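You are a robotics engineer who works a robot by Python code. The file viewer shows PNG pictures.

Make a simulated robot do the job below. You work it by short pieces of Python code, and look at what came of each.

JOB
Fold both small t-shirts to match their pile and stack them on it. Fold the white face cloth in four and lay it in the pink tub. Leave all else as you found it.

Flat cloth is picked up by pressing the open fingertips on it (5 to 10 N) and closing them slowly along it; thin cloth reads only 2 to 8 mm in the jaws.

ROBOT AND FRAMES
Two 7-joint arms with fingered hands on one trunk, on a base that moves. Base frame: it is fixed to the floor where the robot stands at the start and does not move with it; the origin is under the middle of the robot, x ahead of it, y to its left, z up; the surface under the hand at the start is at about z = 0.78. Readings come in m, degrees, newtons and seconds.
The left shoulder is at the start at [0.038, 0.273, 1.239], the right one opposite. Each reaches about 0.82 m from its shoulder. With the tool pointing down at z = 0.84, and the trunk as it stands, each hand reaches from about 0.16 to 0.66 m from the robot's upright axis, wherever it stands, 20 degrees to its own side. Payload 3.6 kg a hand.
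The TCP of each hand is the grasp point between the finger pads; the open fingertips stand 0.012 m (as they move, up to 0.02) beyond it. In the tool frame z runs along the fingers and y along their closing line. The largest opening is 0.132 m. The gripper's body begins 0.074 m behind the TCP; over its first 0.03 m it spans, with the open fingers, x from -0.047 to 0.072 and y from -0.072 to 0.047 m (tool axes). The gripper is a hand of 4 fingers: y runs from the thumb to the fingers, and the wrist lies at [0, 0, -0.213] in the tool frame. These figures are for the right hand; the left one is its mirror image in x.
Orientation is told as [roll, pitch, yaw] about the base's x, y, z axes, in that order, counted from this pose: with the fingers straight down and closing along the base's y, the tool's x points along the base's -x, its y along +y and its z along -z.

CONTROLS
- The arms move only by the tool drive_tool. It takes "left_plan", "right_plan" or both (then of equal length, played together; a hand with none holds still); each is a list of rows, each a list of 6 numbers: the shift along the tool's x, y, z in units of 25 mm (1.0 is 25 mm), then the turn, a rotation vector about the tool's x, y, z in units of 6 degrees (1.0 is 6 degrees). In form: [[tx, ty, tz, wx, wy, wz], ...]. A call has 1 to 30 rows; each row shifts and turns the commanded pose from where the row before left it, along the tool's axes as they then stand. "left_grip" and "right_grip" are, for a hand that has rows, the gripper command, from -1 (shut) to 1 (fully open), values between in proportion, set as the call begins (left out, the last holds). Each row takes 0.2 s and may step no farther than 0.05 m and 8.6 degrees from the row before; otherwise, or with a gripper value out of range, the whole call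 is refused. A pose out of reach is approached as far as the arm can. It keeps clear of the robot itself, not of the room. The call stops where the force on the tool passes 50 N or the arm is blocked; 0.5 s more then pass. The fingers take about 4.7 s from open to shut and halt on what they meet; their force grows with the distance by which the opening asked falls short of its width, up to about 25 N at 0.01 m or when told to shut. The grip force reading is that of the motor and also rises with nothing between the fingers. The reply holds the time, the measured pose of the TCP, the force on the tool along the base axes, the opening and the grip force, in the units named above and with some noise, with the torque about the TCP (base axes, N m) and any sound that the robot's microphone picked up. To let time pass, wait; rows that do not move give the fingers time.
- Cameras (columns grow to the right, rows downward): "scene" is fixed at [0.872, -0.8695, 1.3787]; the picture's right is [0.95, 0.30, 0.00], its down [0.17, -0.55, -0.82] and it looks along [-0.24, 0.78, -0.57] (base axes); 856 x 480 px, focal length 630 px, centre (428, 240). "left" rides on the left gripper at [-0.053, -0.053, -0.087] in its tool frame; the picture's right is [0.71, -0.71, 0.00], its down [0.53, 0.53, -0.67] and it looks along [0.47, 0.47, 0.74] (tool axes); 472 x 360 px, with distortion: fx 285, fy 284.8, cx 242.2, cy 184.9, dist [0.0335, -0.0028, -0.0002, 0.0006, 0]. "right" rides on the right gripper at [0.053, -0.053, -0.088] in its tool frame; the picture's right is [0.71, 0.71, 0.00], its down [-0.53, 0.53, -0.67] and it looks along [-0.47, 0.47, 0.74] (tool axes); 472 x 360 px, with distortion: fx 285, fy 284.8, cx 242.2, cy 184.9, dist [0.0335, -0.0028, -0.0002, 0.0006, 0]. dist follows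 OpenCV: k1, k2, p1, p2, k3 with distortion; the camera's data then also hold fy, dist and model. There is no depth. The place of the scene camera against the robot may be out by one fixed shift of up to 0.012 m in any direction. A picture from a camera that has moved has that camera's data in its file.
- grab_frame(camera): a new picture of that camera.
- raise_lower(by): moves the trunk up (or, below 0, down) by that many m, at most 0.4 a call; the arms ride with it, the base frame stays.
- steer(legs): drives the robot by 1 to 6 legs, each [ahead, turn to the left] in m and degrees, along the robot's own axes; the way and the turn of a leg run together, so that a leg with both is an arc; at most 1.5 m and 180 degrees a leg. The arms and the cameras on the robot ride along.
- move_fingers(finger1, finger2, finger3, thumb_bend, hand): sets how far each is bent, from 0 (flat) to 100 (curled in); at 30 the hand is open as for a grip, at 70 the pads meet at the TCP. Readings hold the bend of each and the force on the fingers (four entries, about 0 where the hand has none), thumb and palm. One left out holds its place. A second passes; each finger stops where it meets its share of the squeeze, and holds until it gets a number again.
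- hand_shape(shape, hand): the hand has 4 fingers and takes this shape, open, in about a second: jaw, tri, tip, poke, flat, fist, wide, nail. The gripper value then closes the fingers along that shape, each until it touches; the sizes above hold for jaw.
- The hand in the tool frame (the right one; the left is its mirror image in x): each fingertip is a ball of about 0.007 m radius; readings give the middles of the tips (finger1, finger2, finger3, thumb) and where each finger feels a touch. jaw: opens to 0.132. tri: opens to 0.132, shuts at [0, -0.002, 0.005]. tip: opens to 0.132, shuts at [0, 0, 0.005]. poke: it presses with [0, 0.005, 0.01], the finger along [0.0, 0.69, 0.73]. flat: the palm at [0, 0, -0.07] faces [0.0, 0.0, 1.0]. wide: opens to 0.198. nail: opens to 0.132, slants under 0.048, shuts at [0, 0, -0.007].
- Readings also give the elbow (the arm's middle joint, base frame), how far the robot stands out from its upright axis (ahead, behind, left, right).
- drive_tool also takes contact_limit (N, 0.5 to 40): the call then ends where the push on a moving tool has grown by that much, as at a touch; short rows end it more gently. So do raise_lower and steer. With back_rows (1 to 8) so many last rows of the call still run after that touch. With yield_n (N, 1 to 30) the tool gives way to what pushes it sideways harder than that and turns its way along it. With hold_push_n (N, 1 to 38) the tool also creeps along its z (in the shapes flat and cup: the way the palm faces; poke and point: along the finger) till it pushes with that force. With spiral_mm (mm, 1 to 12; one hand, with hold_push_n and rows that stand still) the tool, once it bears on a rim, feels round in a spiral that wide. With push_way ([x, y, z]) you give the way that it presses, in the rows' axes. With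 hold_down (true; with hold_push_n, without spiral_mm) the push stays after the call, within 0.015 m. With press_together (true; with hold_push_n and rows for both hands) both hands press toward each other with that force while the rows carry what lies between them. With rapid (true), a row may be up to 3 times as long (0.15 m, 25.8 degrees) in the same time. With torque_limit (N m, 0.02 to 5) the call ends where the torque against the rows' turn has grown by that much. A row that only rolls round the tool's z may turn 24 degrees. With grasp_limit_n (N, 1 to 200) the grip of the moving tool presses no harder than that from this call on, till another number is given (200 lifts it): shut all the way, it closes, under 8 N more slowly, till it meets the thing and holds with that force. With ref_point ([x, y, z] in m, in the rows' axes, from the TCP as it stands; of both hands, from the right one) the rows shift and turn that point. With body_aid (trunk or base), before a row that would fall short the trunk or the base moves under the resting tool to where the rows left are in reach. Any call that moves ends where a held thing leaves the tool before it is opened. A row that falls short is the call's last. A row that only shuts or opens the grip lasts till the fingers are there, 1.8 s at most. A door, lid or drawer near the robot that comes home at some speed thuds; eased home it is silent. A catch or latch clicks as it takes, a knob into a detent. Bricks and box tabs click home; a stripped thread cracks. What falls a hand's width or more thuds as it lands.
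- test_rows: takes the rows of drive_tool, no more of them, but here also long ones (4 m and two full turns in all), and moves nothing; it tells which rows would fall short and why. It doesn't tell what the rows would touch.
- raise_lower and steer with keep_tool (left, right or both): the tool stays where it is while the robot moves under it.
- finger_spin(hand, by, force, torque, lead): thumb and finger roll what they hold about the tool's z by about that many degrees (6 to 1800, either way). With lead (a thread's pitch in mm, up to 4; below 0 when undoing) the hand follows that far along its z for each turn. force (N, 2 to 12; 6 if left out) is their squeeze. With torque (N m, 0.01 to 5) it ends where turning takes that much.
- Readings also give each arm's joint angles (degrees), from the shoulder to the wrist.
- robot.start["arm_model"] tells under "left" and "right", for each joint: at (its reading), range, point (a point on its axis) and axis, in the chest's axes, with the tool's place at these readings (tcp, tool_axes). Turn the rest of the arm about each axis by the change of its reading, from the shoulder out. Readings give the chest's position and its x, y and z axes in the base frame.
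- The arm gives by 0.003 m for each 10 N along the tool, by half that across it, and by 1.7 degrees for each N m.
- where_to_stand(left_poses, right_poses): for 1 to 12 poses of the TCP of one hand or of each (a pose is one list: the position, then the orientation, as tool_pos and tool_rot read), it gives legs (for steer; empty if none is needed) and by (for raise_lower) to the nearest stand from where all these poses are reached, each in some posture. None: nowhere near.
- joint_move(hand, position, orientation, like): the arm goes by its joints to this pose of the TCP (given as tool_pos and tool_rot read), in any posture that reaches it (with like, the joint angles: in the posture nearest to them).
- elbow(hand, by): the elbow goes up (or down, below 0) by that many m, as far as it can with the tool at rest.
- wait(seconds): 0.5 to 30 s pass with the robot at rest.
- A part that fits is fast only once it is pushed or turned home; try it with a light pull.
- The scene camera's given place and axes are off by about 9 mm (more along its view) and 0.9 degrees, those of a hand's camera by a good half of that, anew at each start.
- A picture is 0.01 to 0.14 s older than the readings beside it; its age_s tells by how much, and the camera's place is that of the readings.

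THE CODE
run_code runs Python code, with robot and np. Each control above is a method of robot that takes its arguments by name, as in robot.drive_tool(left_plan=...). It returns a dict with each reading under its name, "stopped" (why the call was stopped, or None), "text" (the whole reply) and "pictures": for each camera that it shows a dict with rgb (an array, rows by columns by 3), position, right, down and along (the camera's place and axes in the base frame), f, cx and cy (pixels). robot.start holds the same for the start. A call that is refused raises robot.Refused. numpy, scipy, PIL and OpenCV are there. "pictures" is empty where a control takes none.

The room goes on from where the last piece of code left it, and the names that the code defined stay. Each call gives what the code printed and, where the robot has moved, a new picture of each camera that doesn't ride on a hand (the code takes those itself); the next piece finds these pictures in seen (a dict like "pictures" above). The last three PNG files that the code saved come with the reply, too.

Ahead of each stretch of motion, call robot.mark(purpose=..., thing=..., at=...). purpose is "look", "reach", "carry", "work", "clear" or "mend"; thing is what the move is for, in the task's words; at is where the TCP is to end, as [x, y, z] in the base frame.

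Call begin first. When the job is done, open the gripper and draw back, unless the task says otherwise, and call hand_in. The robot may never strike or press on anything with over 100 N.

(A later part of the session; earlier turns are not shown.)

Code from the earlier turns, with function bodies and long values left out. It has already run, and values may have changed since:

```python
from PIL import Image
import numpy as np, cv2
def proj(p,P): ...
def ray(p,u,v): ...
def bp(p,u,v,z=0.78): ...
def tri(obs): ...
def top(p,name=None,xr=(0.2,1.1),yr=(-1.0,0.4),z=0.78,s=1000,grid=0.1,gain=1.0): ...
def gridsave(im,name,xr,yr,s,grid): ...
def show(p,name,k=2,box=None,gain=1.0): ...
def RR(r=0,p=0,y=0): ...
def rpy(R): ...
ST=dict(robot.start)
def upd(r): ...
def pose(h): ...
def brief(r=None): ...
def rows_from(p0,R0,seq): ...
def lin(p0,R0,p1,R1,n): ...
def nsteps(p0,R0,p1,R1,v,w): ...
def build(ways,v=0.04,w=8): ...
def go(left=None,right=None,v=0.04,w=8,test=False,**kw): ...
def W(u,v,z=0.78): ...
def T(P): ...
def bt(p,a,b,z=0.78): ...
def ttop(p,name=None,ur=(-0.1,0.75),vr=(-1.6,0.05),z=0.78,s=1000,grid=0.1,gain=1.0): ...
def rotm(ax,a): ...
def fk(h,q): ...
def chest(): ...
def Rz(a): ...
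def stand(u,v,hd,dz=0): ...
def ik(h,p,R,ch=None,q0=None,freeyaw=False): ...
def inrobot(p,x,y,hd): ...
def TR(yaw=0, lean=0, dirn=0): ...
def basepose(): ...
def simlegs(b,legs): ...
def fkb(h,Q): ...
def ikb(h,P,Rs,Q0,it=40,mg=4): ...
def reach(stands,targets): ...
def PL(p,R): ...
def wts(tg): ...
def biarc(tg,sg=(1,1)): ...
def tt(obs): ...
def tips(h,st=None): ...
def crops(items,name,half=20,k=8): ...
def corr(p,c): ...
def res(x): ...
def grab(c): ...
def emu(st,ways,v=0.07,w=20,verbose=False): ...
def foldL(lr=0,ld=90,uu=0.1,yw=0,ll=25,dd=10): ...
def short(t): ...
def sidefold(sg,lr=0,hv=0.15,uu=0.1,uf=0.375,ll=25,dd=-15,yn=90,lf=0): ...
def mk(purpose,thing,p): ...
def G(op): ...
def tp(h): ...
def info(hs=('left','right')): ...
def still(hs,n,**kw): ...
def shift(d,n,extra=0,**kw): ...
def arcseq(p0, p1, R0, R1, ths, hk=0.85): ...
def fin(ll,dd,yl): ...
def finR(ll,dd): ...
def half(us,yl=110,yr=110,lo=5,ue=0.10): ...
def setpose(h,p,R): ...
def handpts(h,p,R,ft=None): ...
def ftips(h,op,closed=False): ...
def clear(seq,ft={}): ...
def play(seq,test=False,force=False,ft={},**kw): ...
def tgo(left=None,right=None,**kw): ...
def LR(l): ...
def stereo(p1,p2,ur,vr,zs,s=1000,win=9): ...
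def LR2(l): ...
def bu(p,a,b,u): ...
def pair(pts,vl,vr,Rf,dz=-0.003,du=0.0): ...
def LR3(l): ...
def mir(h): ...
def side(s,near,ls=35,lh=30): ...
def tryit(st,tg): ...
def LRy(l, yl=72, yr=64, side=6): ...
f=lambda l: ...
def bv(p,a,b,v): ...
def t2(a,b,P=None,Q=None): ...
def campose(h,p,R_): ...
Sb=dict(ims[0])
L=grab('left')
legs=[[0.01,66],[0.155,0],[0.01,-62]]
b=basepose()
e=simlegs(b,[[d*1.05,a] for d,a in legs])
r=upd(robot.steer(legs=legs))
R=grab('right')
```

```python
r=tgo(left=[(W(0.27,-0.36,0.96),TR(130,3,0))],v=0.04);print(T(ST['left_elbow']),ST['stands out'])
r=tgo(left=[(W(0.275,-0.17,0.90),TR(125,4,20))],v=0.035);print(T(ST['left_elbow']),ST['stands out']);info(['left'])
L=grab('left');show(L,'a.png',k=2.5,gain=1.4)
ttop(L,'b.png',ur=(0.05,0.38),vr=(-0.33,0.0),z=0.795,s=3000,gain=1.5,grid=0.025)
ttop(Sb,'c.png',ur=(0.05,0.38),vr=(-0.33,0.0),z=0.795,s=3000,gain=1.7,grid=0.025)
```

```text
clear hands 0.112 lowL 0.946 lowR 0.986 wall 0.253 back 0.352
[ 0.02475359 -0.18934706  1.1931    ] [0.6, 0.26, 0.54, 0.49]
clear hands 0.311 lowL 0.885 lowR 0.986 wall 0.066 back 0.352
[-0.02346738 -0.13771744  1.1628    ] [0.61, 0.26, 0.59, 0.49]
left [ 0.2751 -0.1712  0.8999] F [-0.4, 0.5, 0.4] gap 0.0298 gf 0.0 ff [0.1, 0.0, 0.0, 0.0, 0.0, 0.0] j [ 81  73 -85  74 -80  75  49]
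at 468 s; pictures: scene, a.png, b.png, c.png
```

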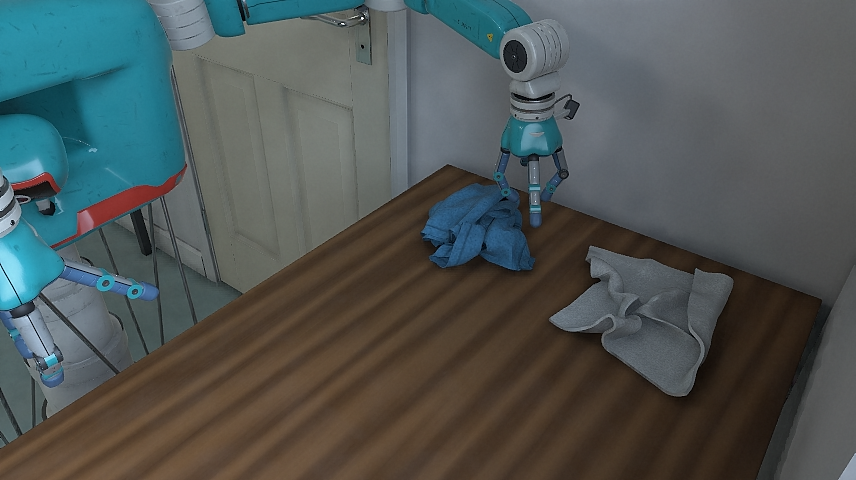

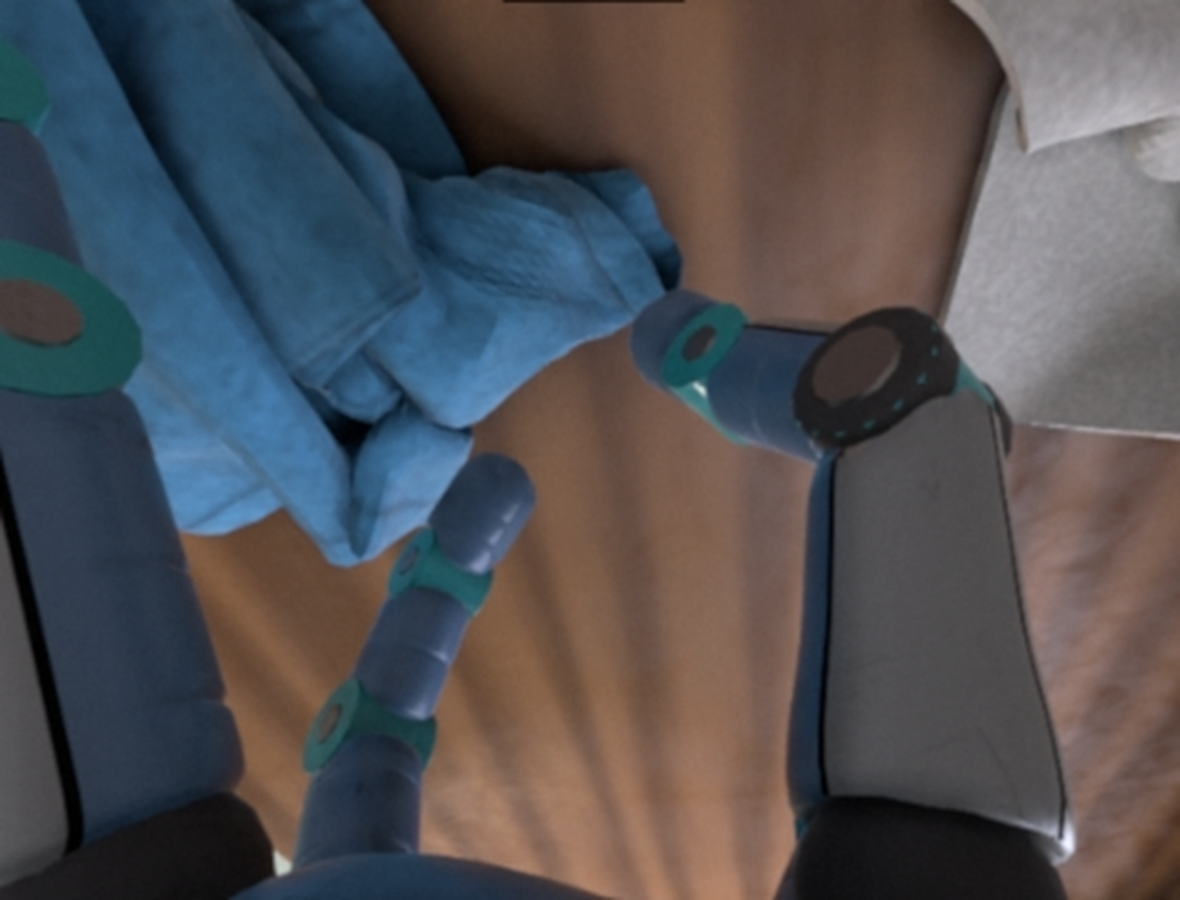

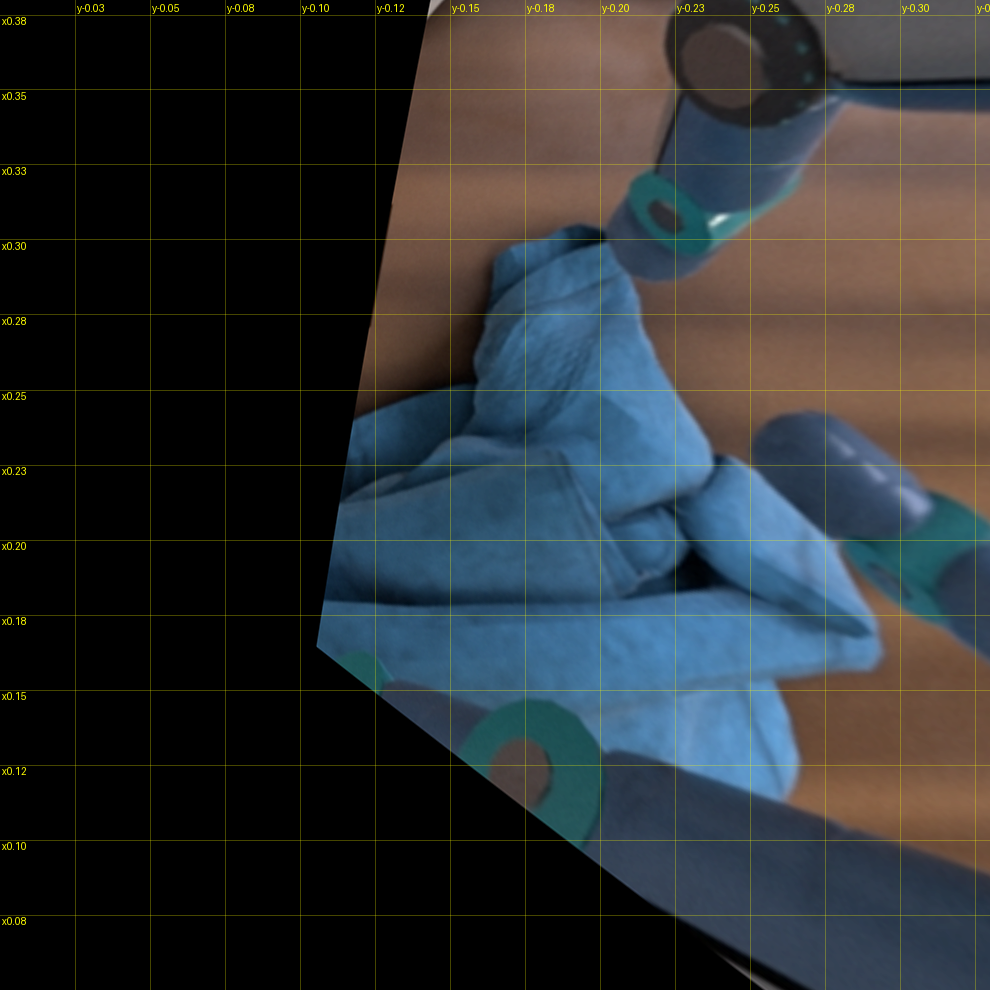

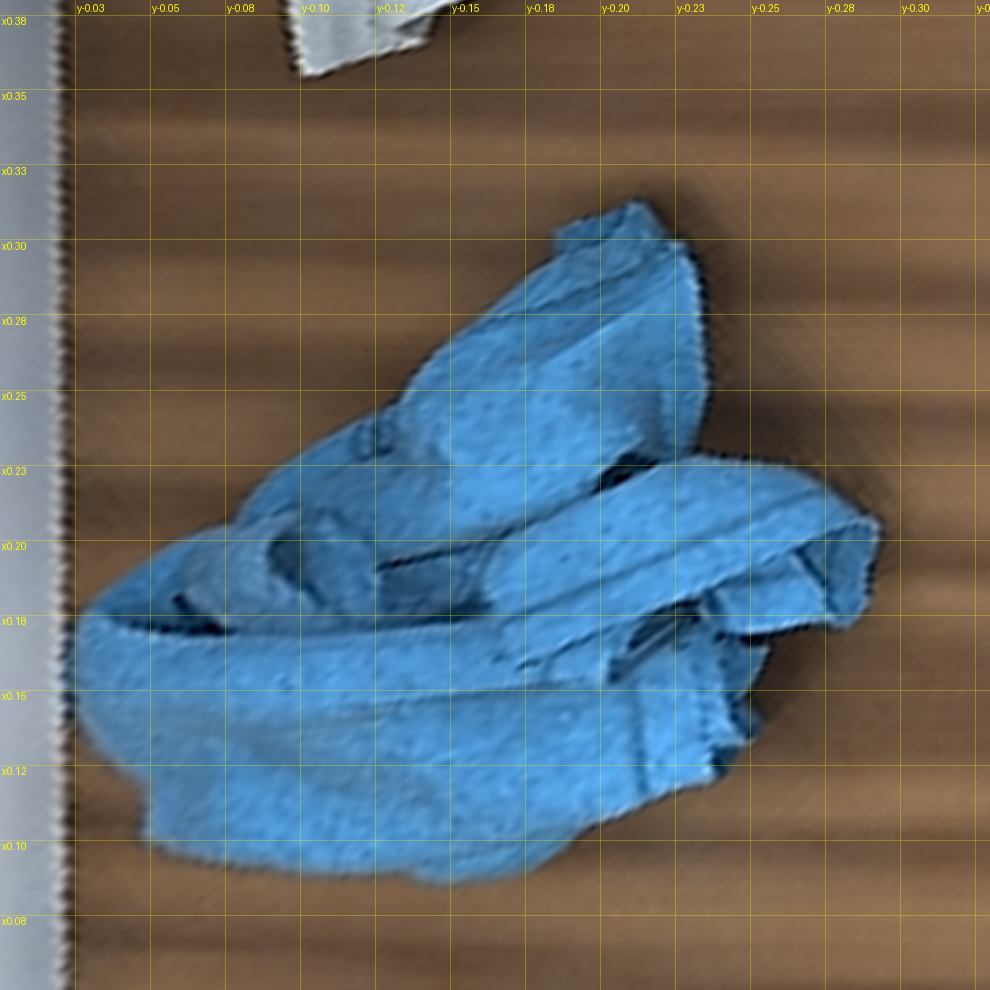

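```python
def avg(c,n=8):
    ims=[grab(c) for _ in range(n)];p=dict(ims[0]);p['rgb']=np.mean([q['rgb'].astype(np.float32) for q in ims],0);return p
def zoom(p,name,box,k,lo=None,hi=None,rot=0):
    a=p['rgb'][box[1]:box[3],box[0]:box[2]].astype(np.float32)
    a=cv2.resize(a,None,fx=k,fy=k,interpolation=cv2.INTER_CUBIC)
    g=a.mean(2);b=cv2.GaussianBlur(g,(0,0),5*k)
    a=a*(110/(b+8))[...,None]**0.6*1.2
    a=a+(a-cv2.GaussianBlur(a,(0,0),1.5*k))*1.0
    Image.fromarray(np.clip(a,0,255).astype(np.uint8)).rotate(rot,expand=True).save(name)
La=avg('left');zoom(La,'a.png',(40,0,290,200),5)
Sa=avg('scene',12);zoom(Sb,'b.png',(410,170,550,285),9)
print(ST['trunk travel left (down, up)'])
```

```text
[-0.387, 0.288]
at 468 s; pictures: a.png, b.png
```

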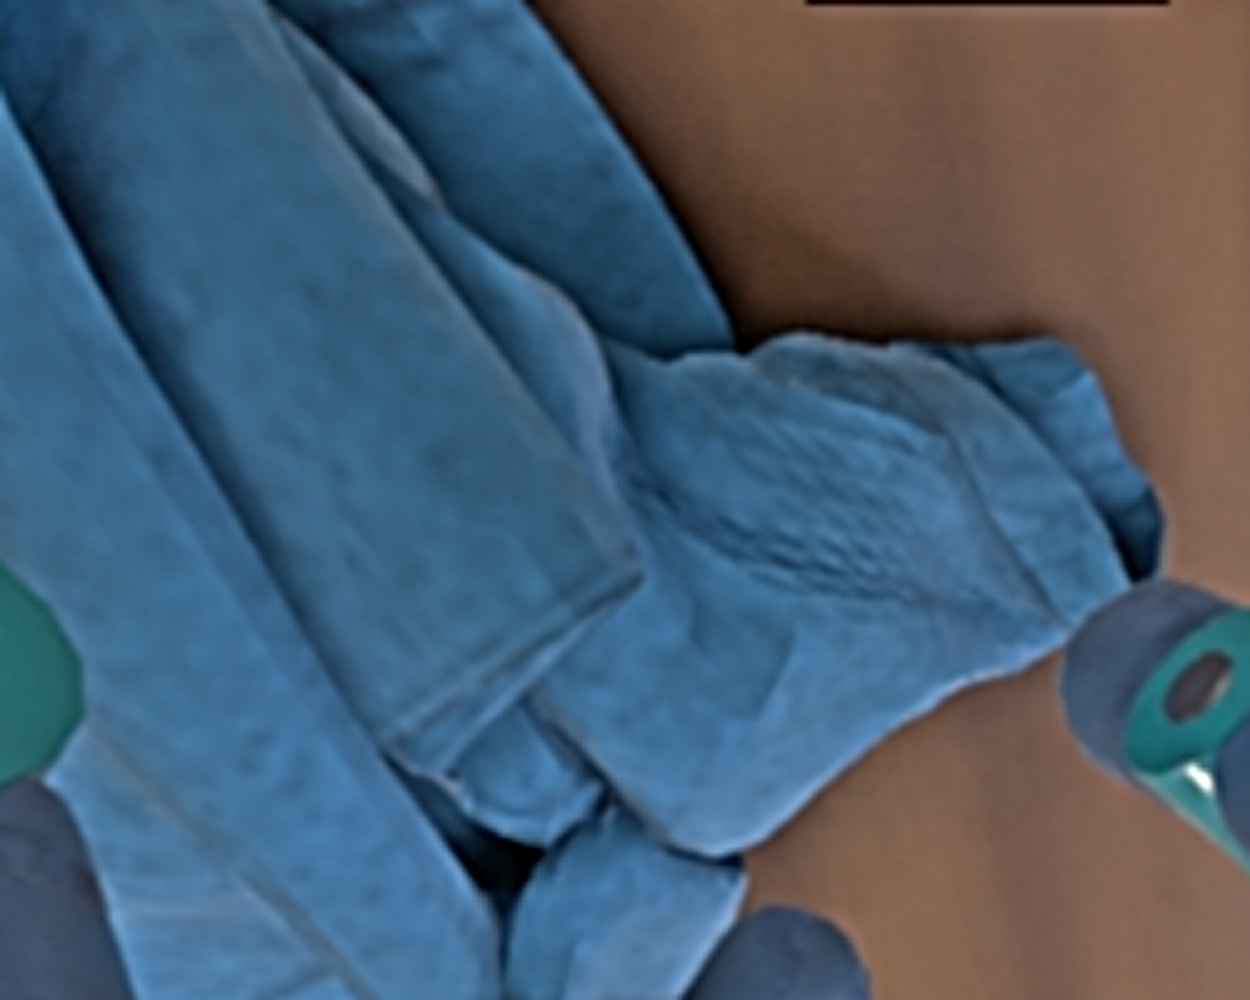

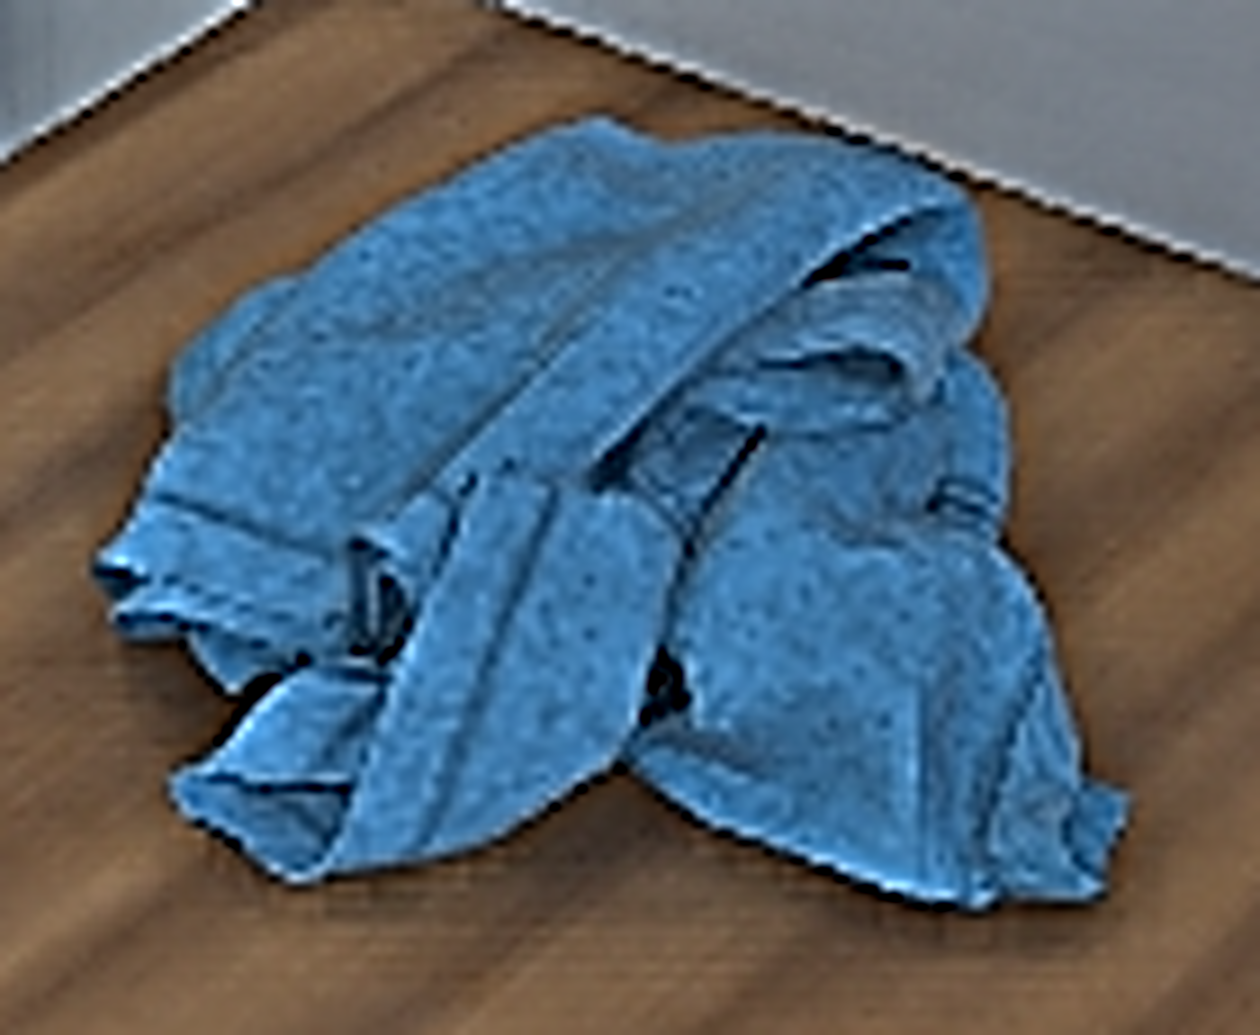

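```python
mk('reach','blue t-shirt',W(0.27,-0.19,0.797))
r=tgo(left=[(W(0.27,-0.19,0.803),TR(122,2,-60))],v=0.025)
r=still(['left'],6,hold_push_n=6);info(['left'])
r=still(['left'],8,hold_push_n=6,left_grip=-1);info(['left'])
mk('carry','blue t-shirt',W(0.22,-0.55,1.25))
r=tgo(left=[(W(0.275,-0.205,0.85),None),(W(0.275,-0.27,0.95),TR(118,6,20))],v=[0.018,0.028]);info(['left'])
S=grab('scene');show(S,'a.png',k=4,box=(330,90,640,330),gain=1.6)
L=grab('left');show(L,'b.png',gain=1.4)
```

```text
clear hands 0.461 lowL 0.790 lowR 0.986 wall 0.068 back 0.354
left [ 0.2697 -0.1898  0.7999] F [0.1, 0.6, 4.7] gap 0.0288 gf 0.1 ff [0.0, 0.1, 0.0, 0.0, 0.0, 0.0] j [ 72  66 -86  68 -80  68  44]
left [ 0.2703 -0.1899  0.7982] F [0.2, 0.3, 6.9] gap 0.0045 gf 25.2 ff [0.0, 0.1, 0.0, 0.0, 0.0, 0.0] j [ 72  66 -86  68 -80  68  44]
clear hands 0.386 lowL 0.788 lowR 0.986 wall 0.083 back 0.351
left [ 0.274  -0.2697  0.9469] F [0.0, 0.8, -0.4] gap 0.0045 gf 25.2 ff [0.1, 0.0, 0.0, 0.0, 0.0, 0.0] j [ 88  70 -82  87 -84  80  60]
at 478 s; pictures: scene, a.png, b.png
```

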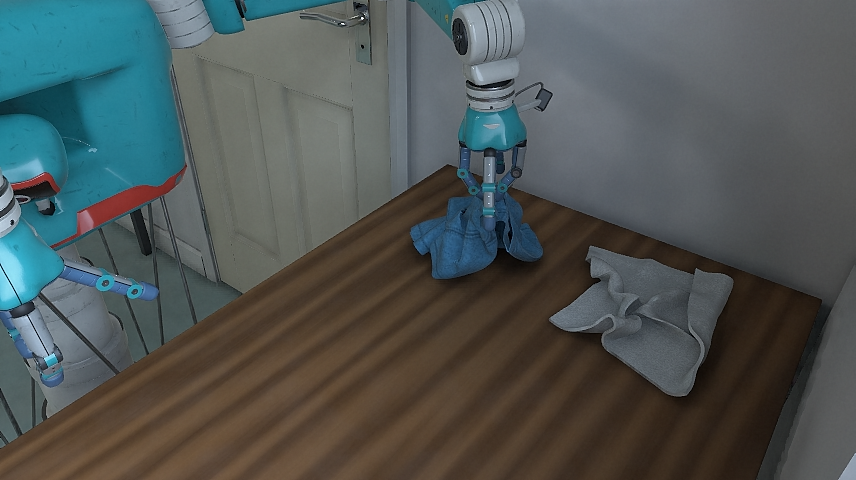

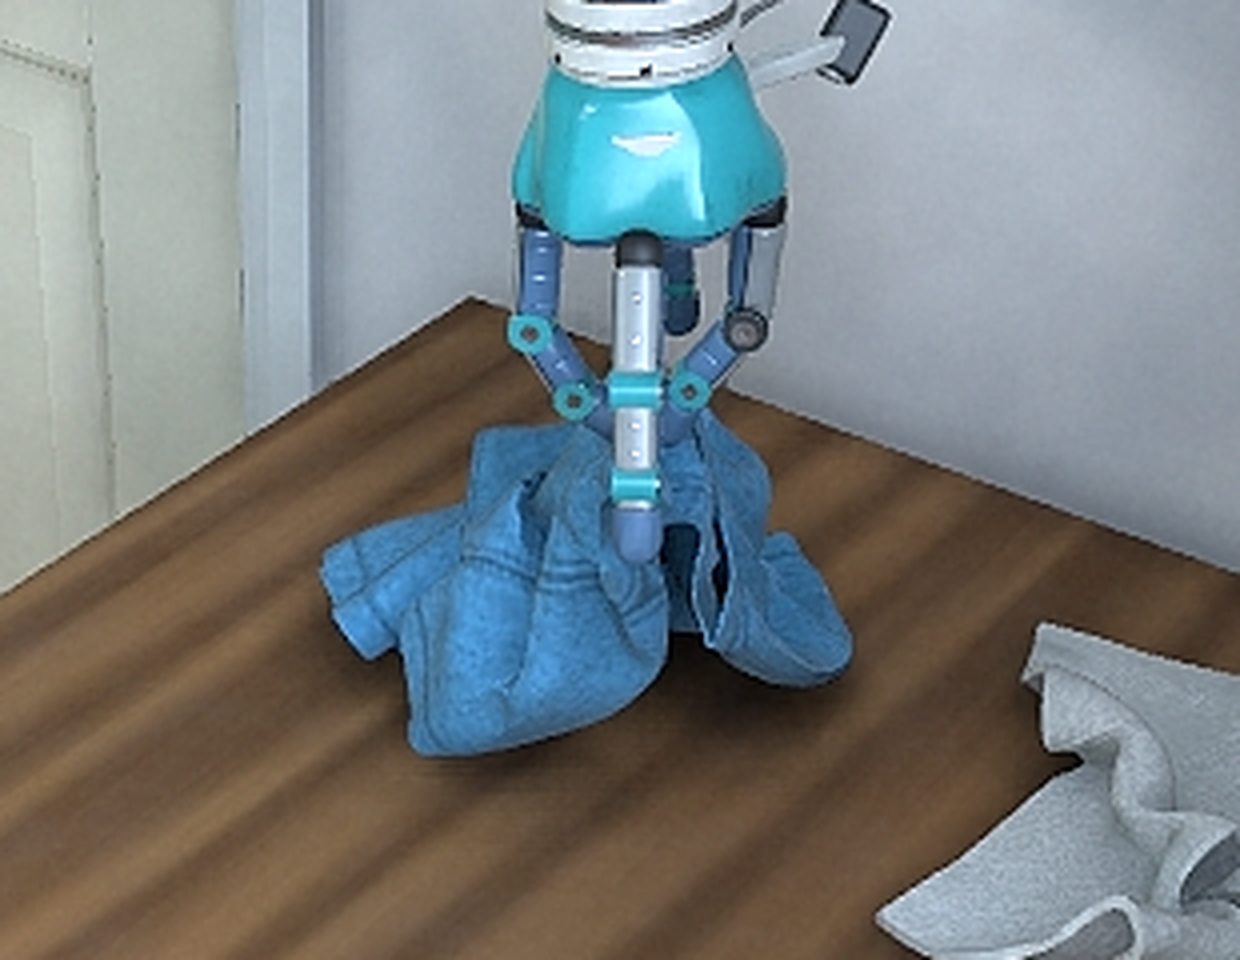

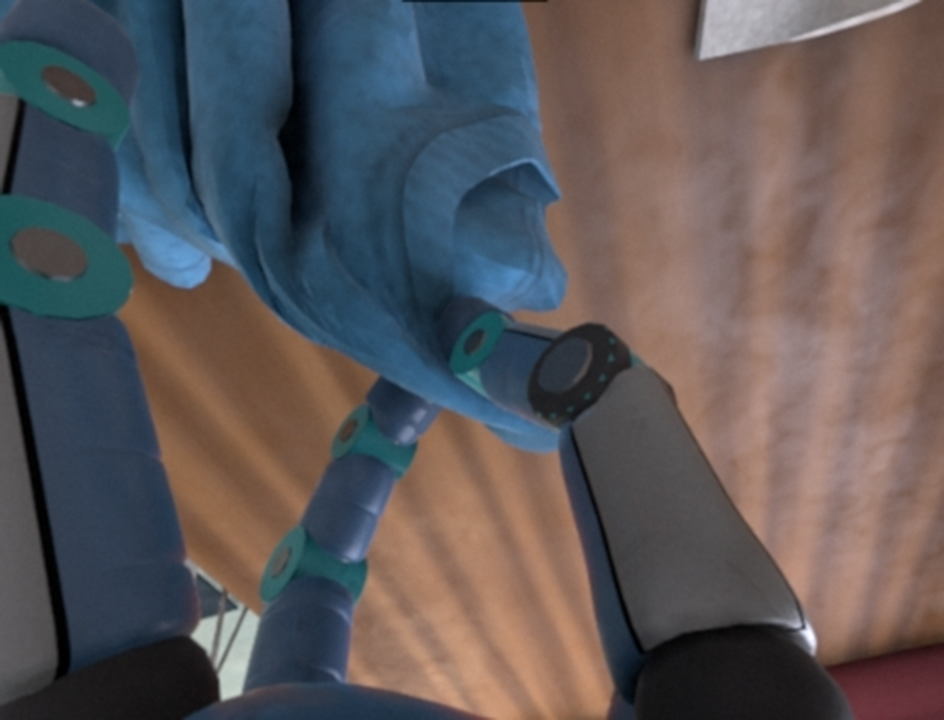

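```python
r=tgo(left=[(W(0.26,-0.38,1.08),TR(110,12,10)),(W(0.24,-0.47,1.22),TR(100,22,0))],v=0.035);info(['left'])
S=grab('scene');show(S,'a.png',k=3,box=(180,0,600,400),gain=1.6)
R=grab('right');show(R,'b.png',gain=1.2)
```

```text
clear hands 0.200 lowL 0.943 lowR 0.986 wall 0.178 back 0.372
left [ 0.2411 -0.4706  1.22  ] F [0.0, 0.0, -0.5] gap 0.0042 gf 25.5 ff [0.0, 0.0, 0.0, 0.1, 0.1, 0.0] j [119  57 -72  87 -77  98  66]
at 482 s; pictures: scene, a.png, b.png
```

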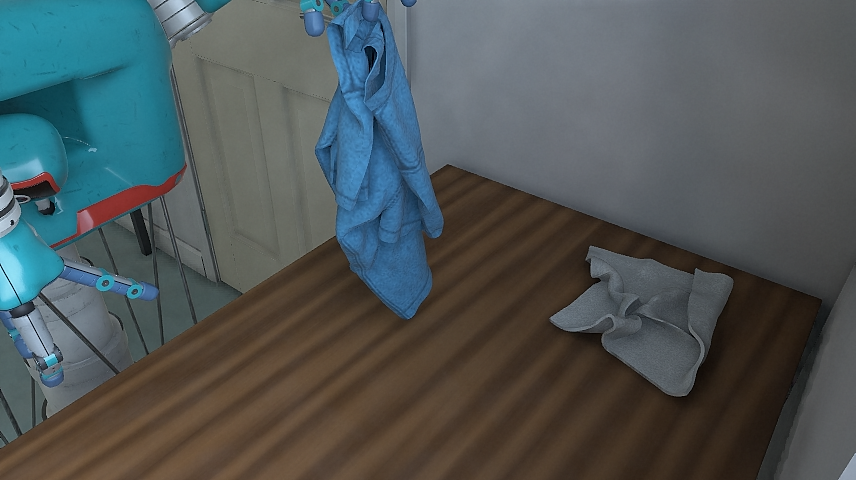

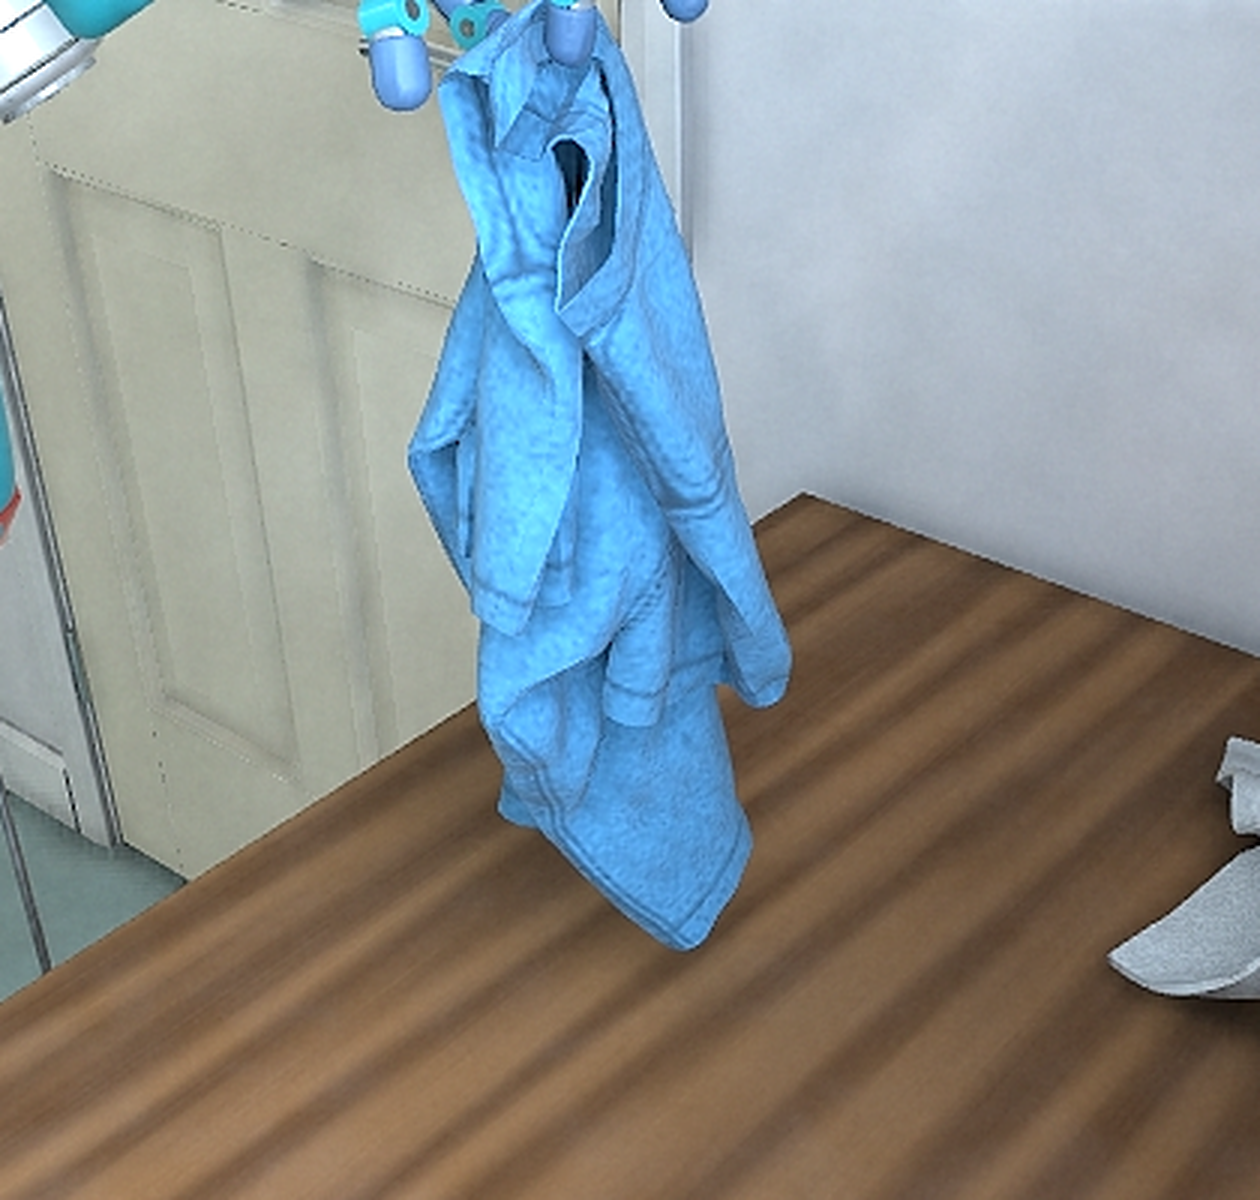

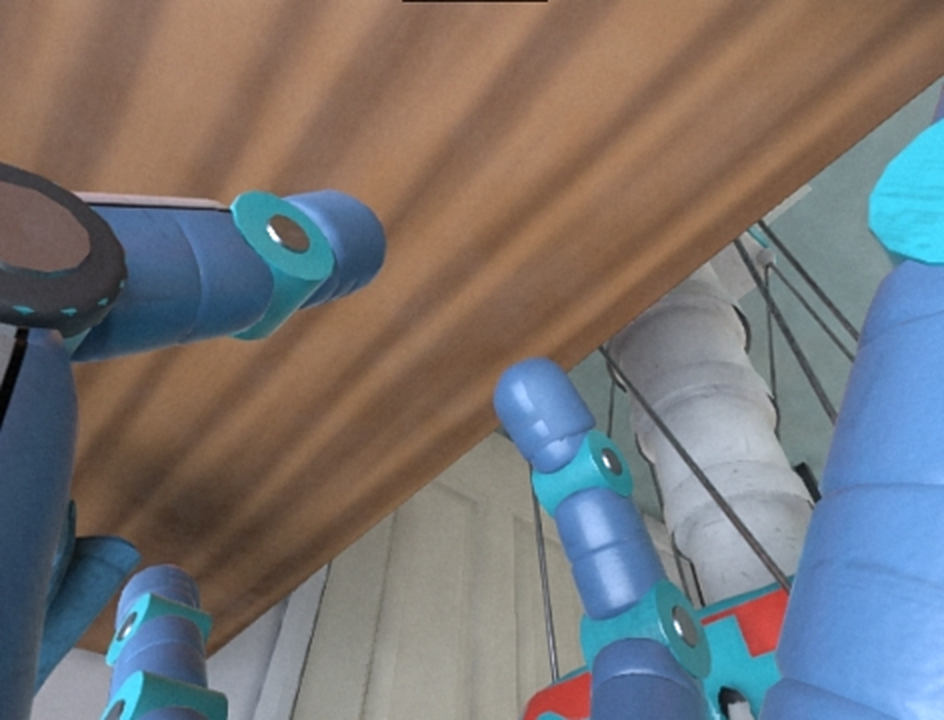

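```python
Sa=avg('scene',10);zoom(Sa,'a.png',(300,0,460,170),7);zoom(Sa,'b.png',(300,130,460,330),6)
La=avg('left',6);show(La,'c.png',k=2.5,gain=1.4)
```

```text
at 483 s; pictures: a.png, b.png, c.png
```

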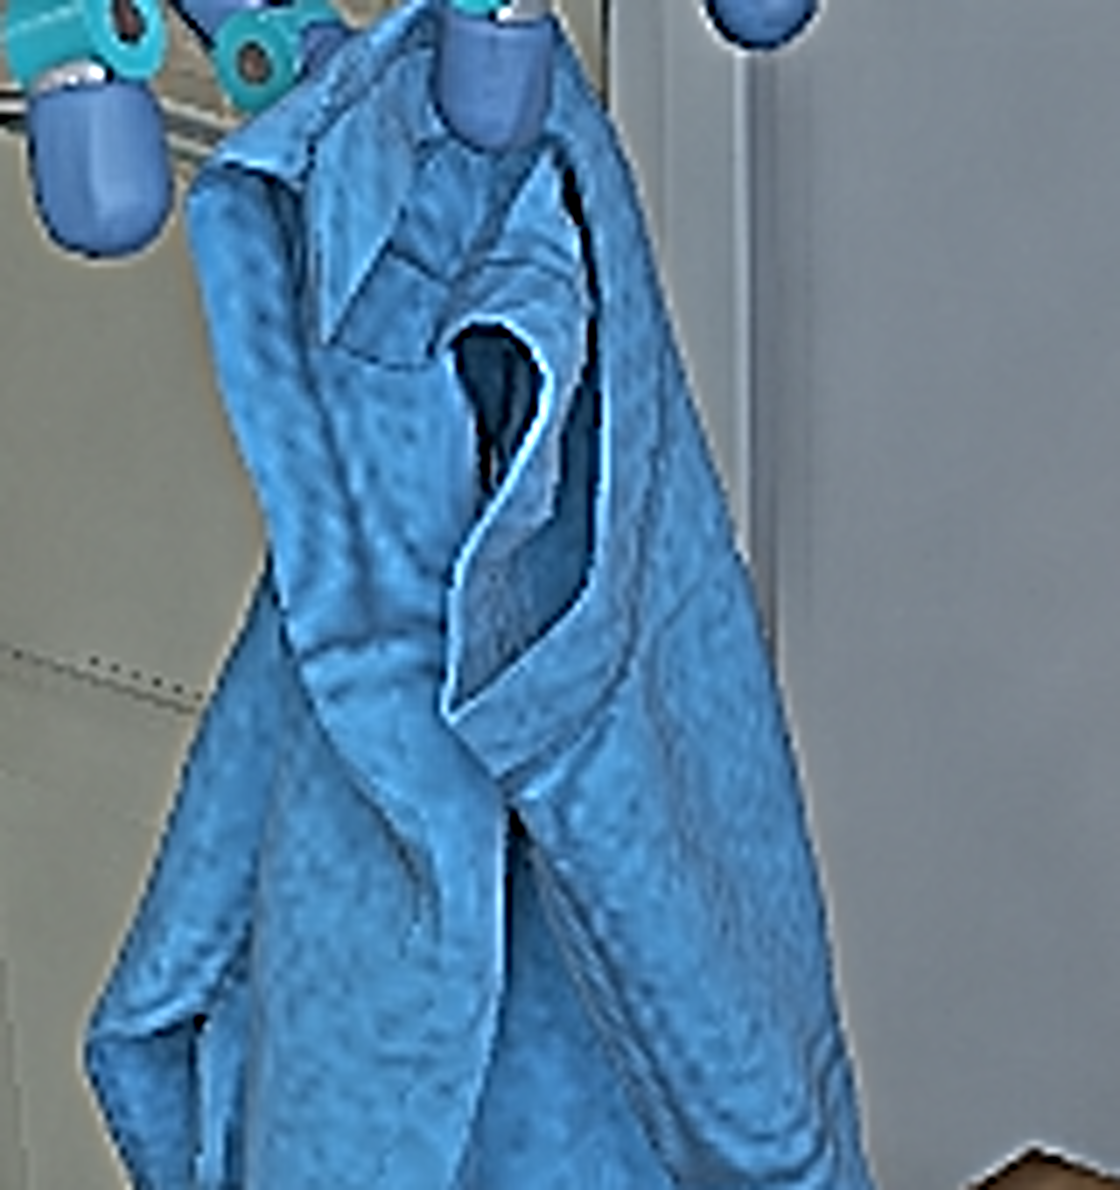

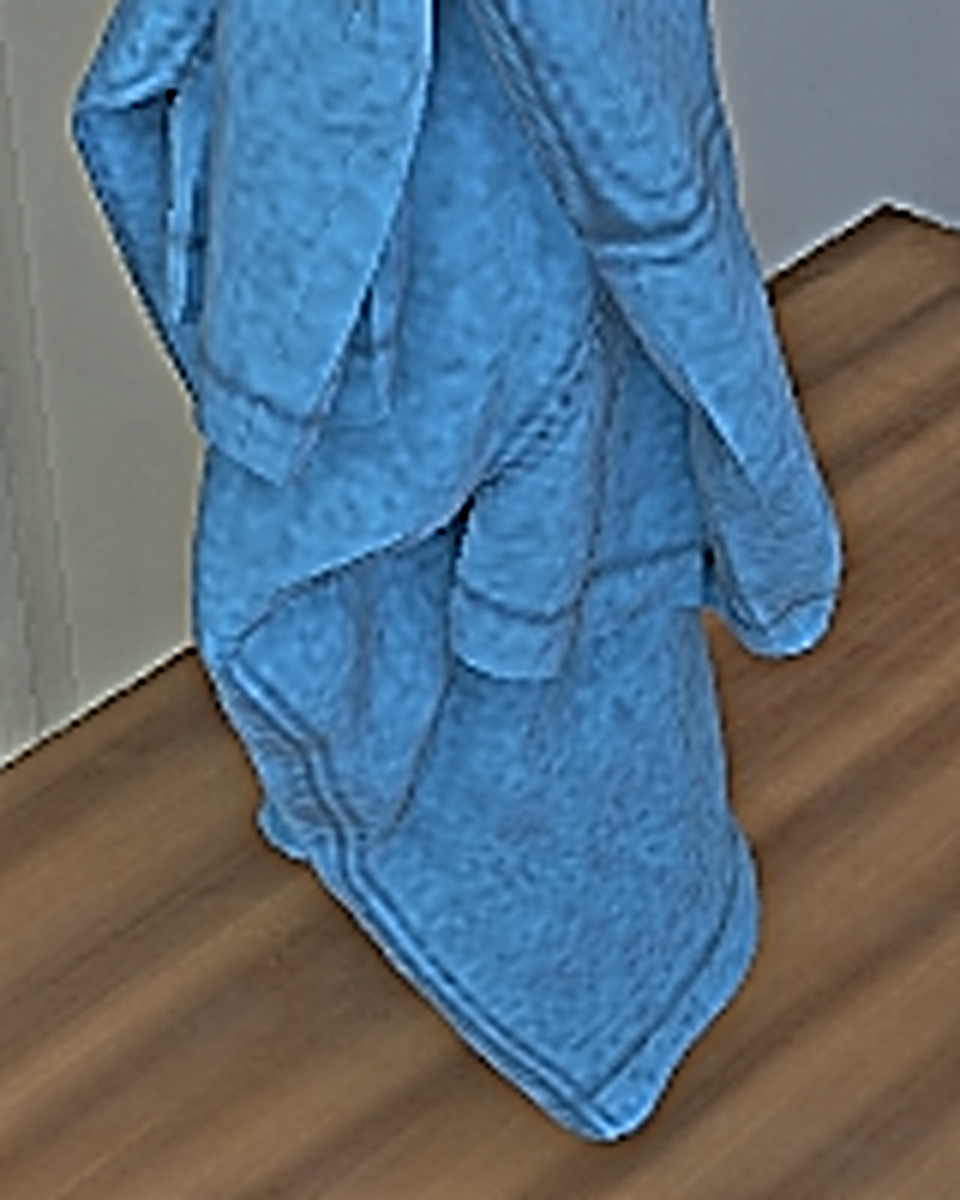

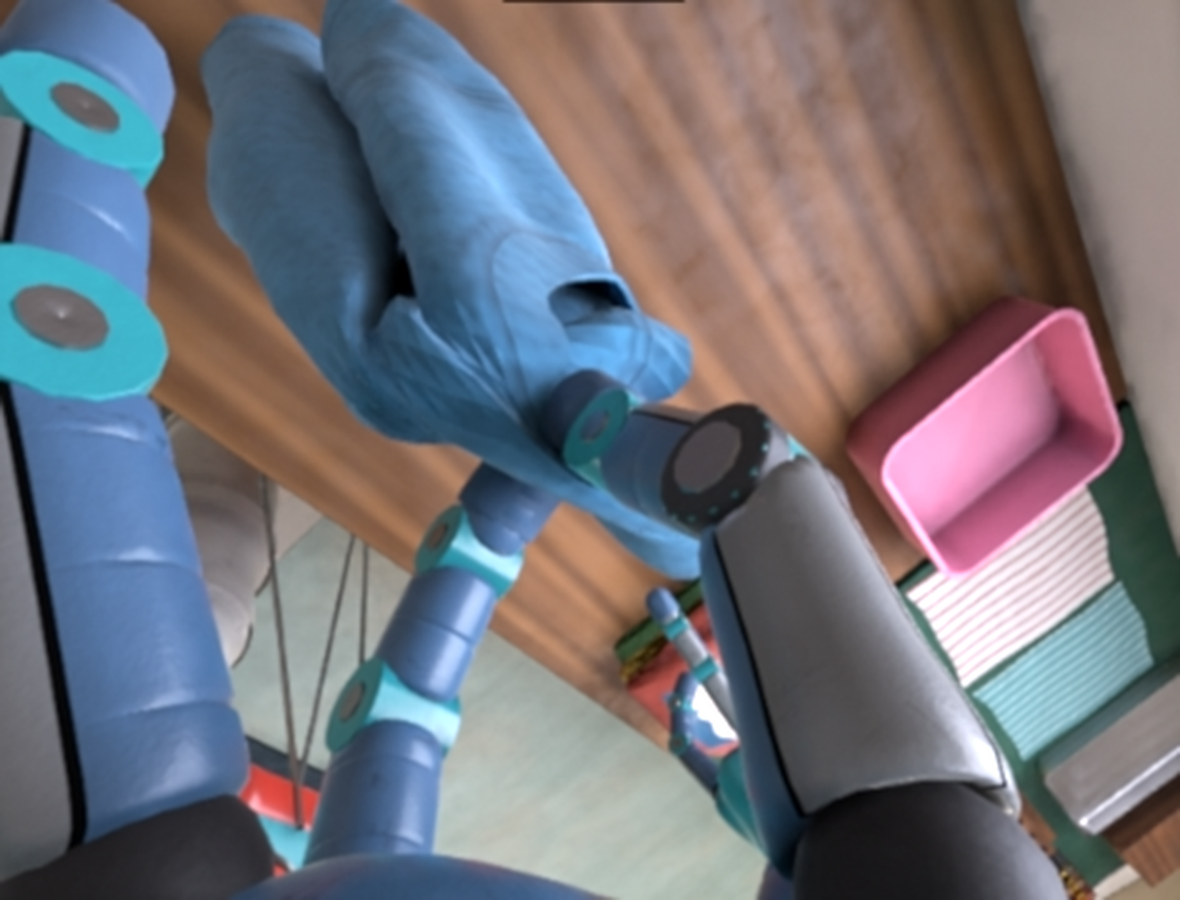

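```python
print([bv(Sa,350.7,91.4,v) for v in (-0.47,-0.5,-0.53)])
mk('reach','blue t-shirt',W(0.22,-0.51,1.11))
wr=[(W(0.21,-0.76,1.05),TR(78,40,90)),(W(0.235,-0.66,1.10),TR(90,85,90))]
r=tgo(right=wr,v=0.035,w=8,right_grip=G(0.06),ft={'right':ftips('right',0.06)});info()
Ra=avg('right',4);show(Ra,'b.png',k=2.5,gain=1.3)
```

```text
[array([ 0.214, -0.47 ,  1.131]), array([ 0.244, -0.5  ,  1.148]), array([ 0.274, -0.53 ,  1.165])]
clear hands 0.103 lowL 1.203 lowR 0.987 wall 0.378 back 0.373
left [ 0.2408 -0.4702  1.2202] F [0.0, 0.4, -0.8] gap 0.0042 gf 25.0 ff [0.1, 0.1, 0.0, 0.0, 0.1, 0.1] j [119  57 -72  87 -77  98  66]
right [ 0.2347 -0.6599  1.1004] F [3.1, 3.2, -0.2] gap 0.0605 gf 0.2 ff [0.0, 0.1, 0.0, 0.0, 0.0, 0.0] j [ 65  50 -48 100 -41  35  32]
at 486 s; pictures: scene, b.png
```

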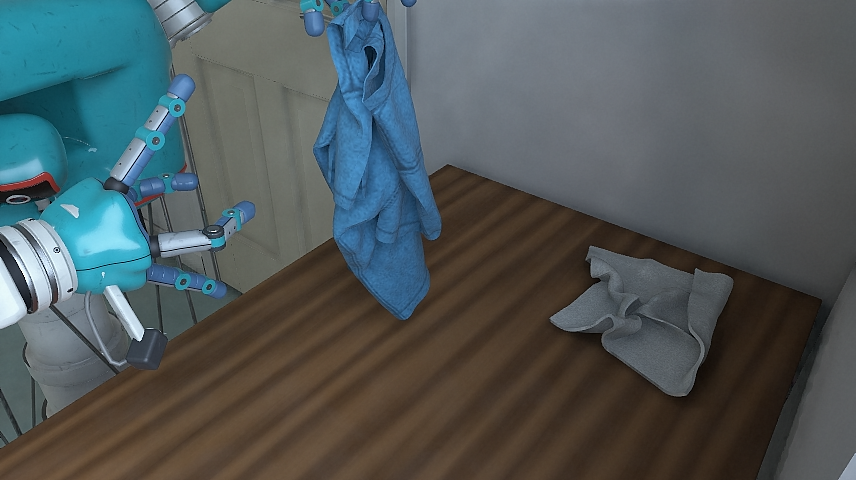

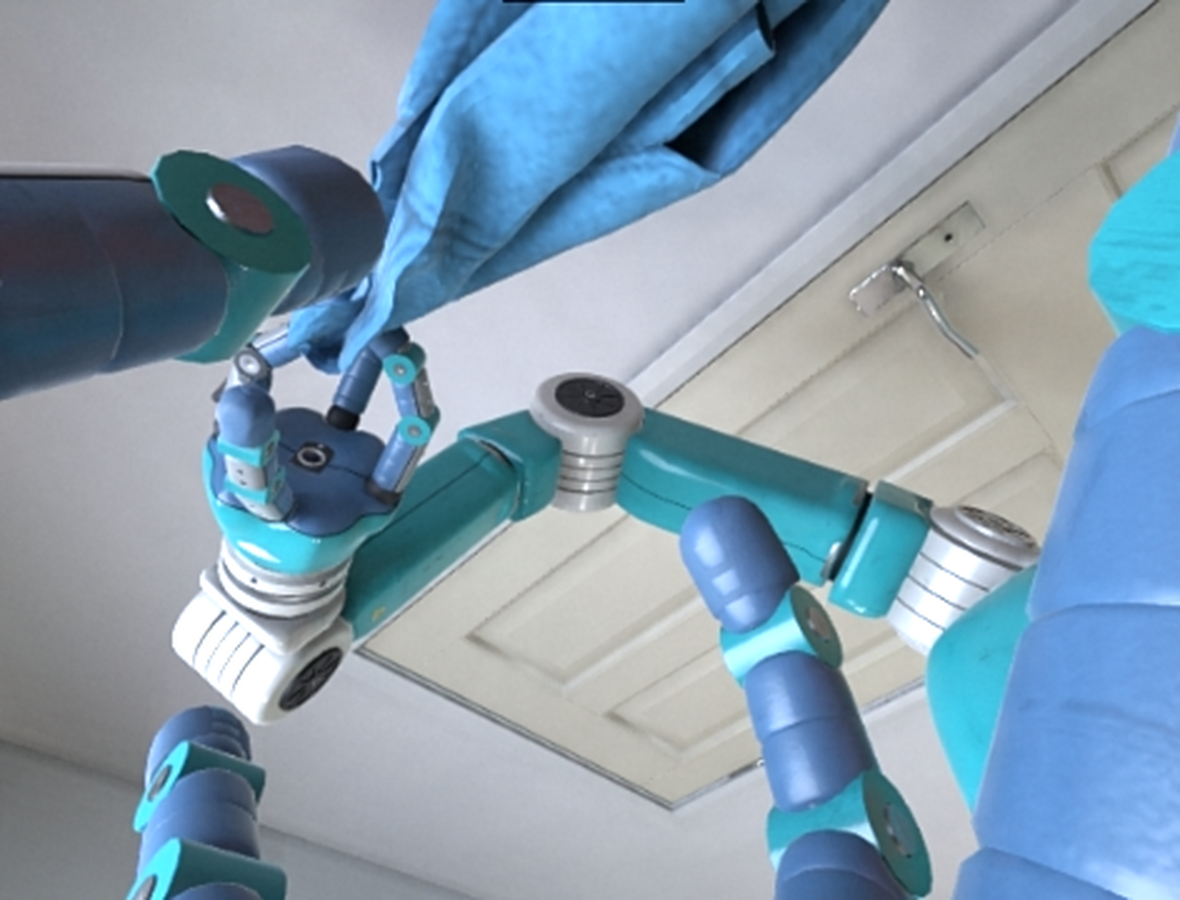

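```python
Sa=avg('scene',8);Ra=avg('right',8)
def epi(p,q,pts,name,box,k,rng=(0.4,1.0)):
    zoom(q,name,box,k);I=Image.open(name);from PIL import ImageDraw;D=ImageDraw.Draw(I)
    for j,(a,b) in enumerate(pts):
        o=np.array(p['position']);d=ray(p,a,b);d=d/np.linalg.norm(d)
        for t in np.arange(rng[0],rng[1],0.01):
            x,y=proj(q,o+t*d);x=(x-box[0]+0.5)*k;y=(y-box[1]+0.5)*k
            D.ellipse([x-2,y-2,x+2,y+2],fill=['red','yellow','lime','magenta','white'][j%5])
            if round(t*100)%5==0: D.text((x+3,y+3),'%.2f'%t,fill='black')
    I.save(name)
zoom(Sa,'a.png',(300,0,460,220),5)
epi(Sa,Ra,[(350.5,91),(345.5,222/1.0),(327,27),(364,102)],'b.png',(100,0,360,170),5)
```

```text
Traceback (most recent call last):
  File "code155", line 12, in <module>
    epi(Sa,Ra,[(350.5,91),(345.5,222/1.0),(327,27),(364,102)],'b.png',(100,0,360,170),5)
    ~~~^^^^^^^^^^^^^^^^^^^^^^^^^^^^^^^^^^^^^^^^^^^^^^^^^^^^^^^^^^^^^^^^^^^^^^^^^^^^^^^^^
  File "code155", line 9, in epi
    if round(t*100)%5==0: D.text((x+3,y+3),'%.2f'%t,fill='black')
                          ~~~~~~^^^^^^^^^^^^^^^^^^^^^^^^^^^^^^^^^
ValueError: cannot convert float NaN to integer
at 486 s; pictures: a.png, b.png
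```

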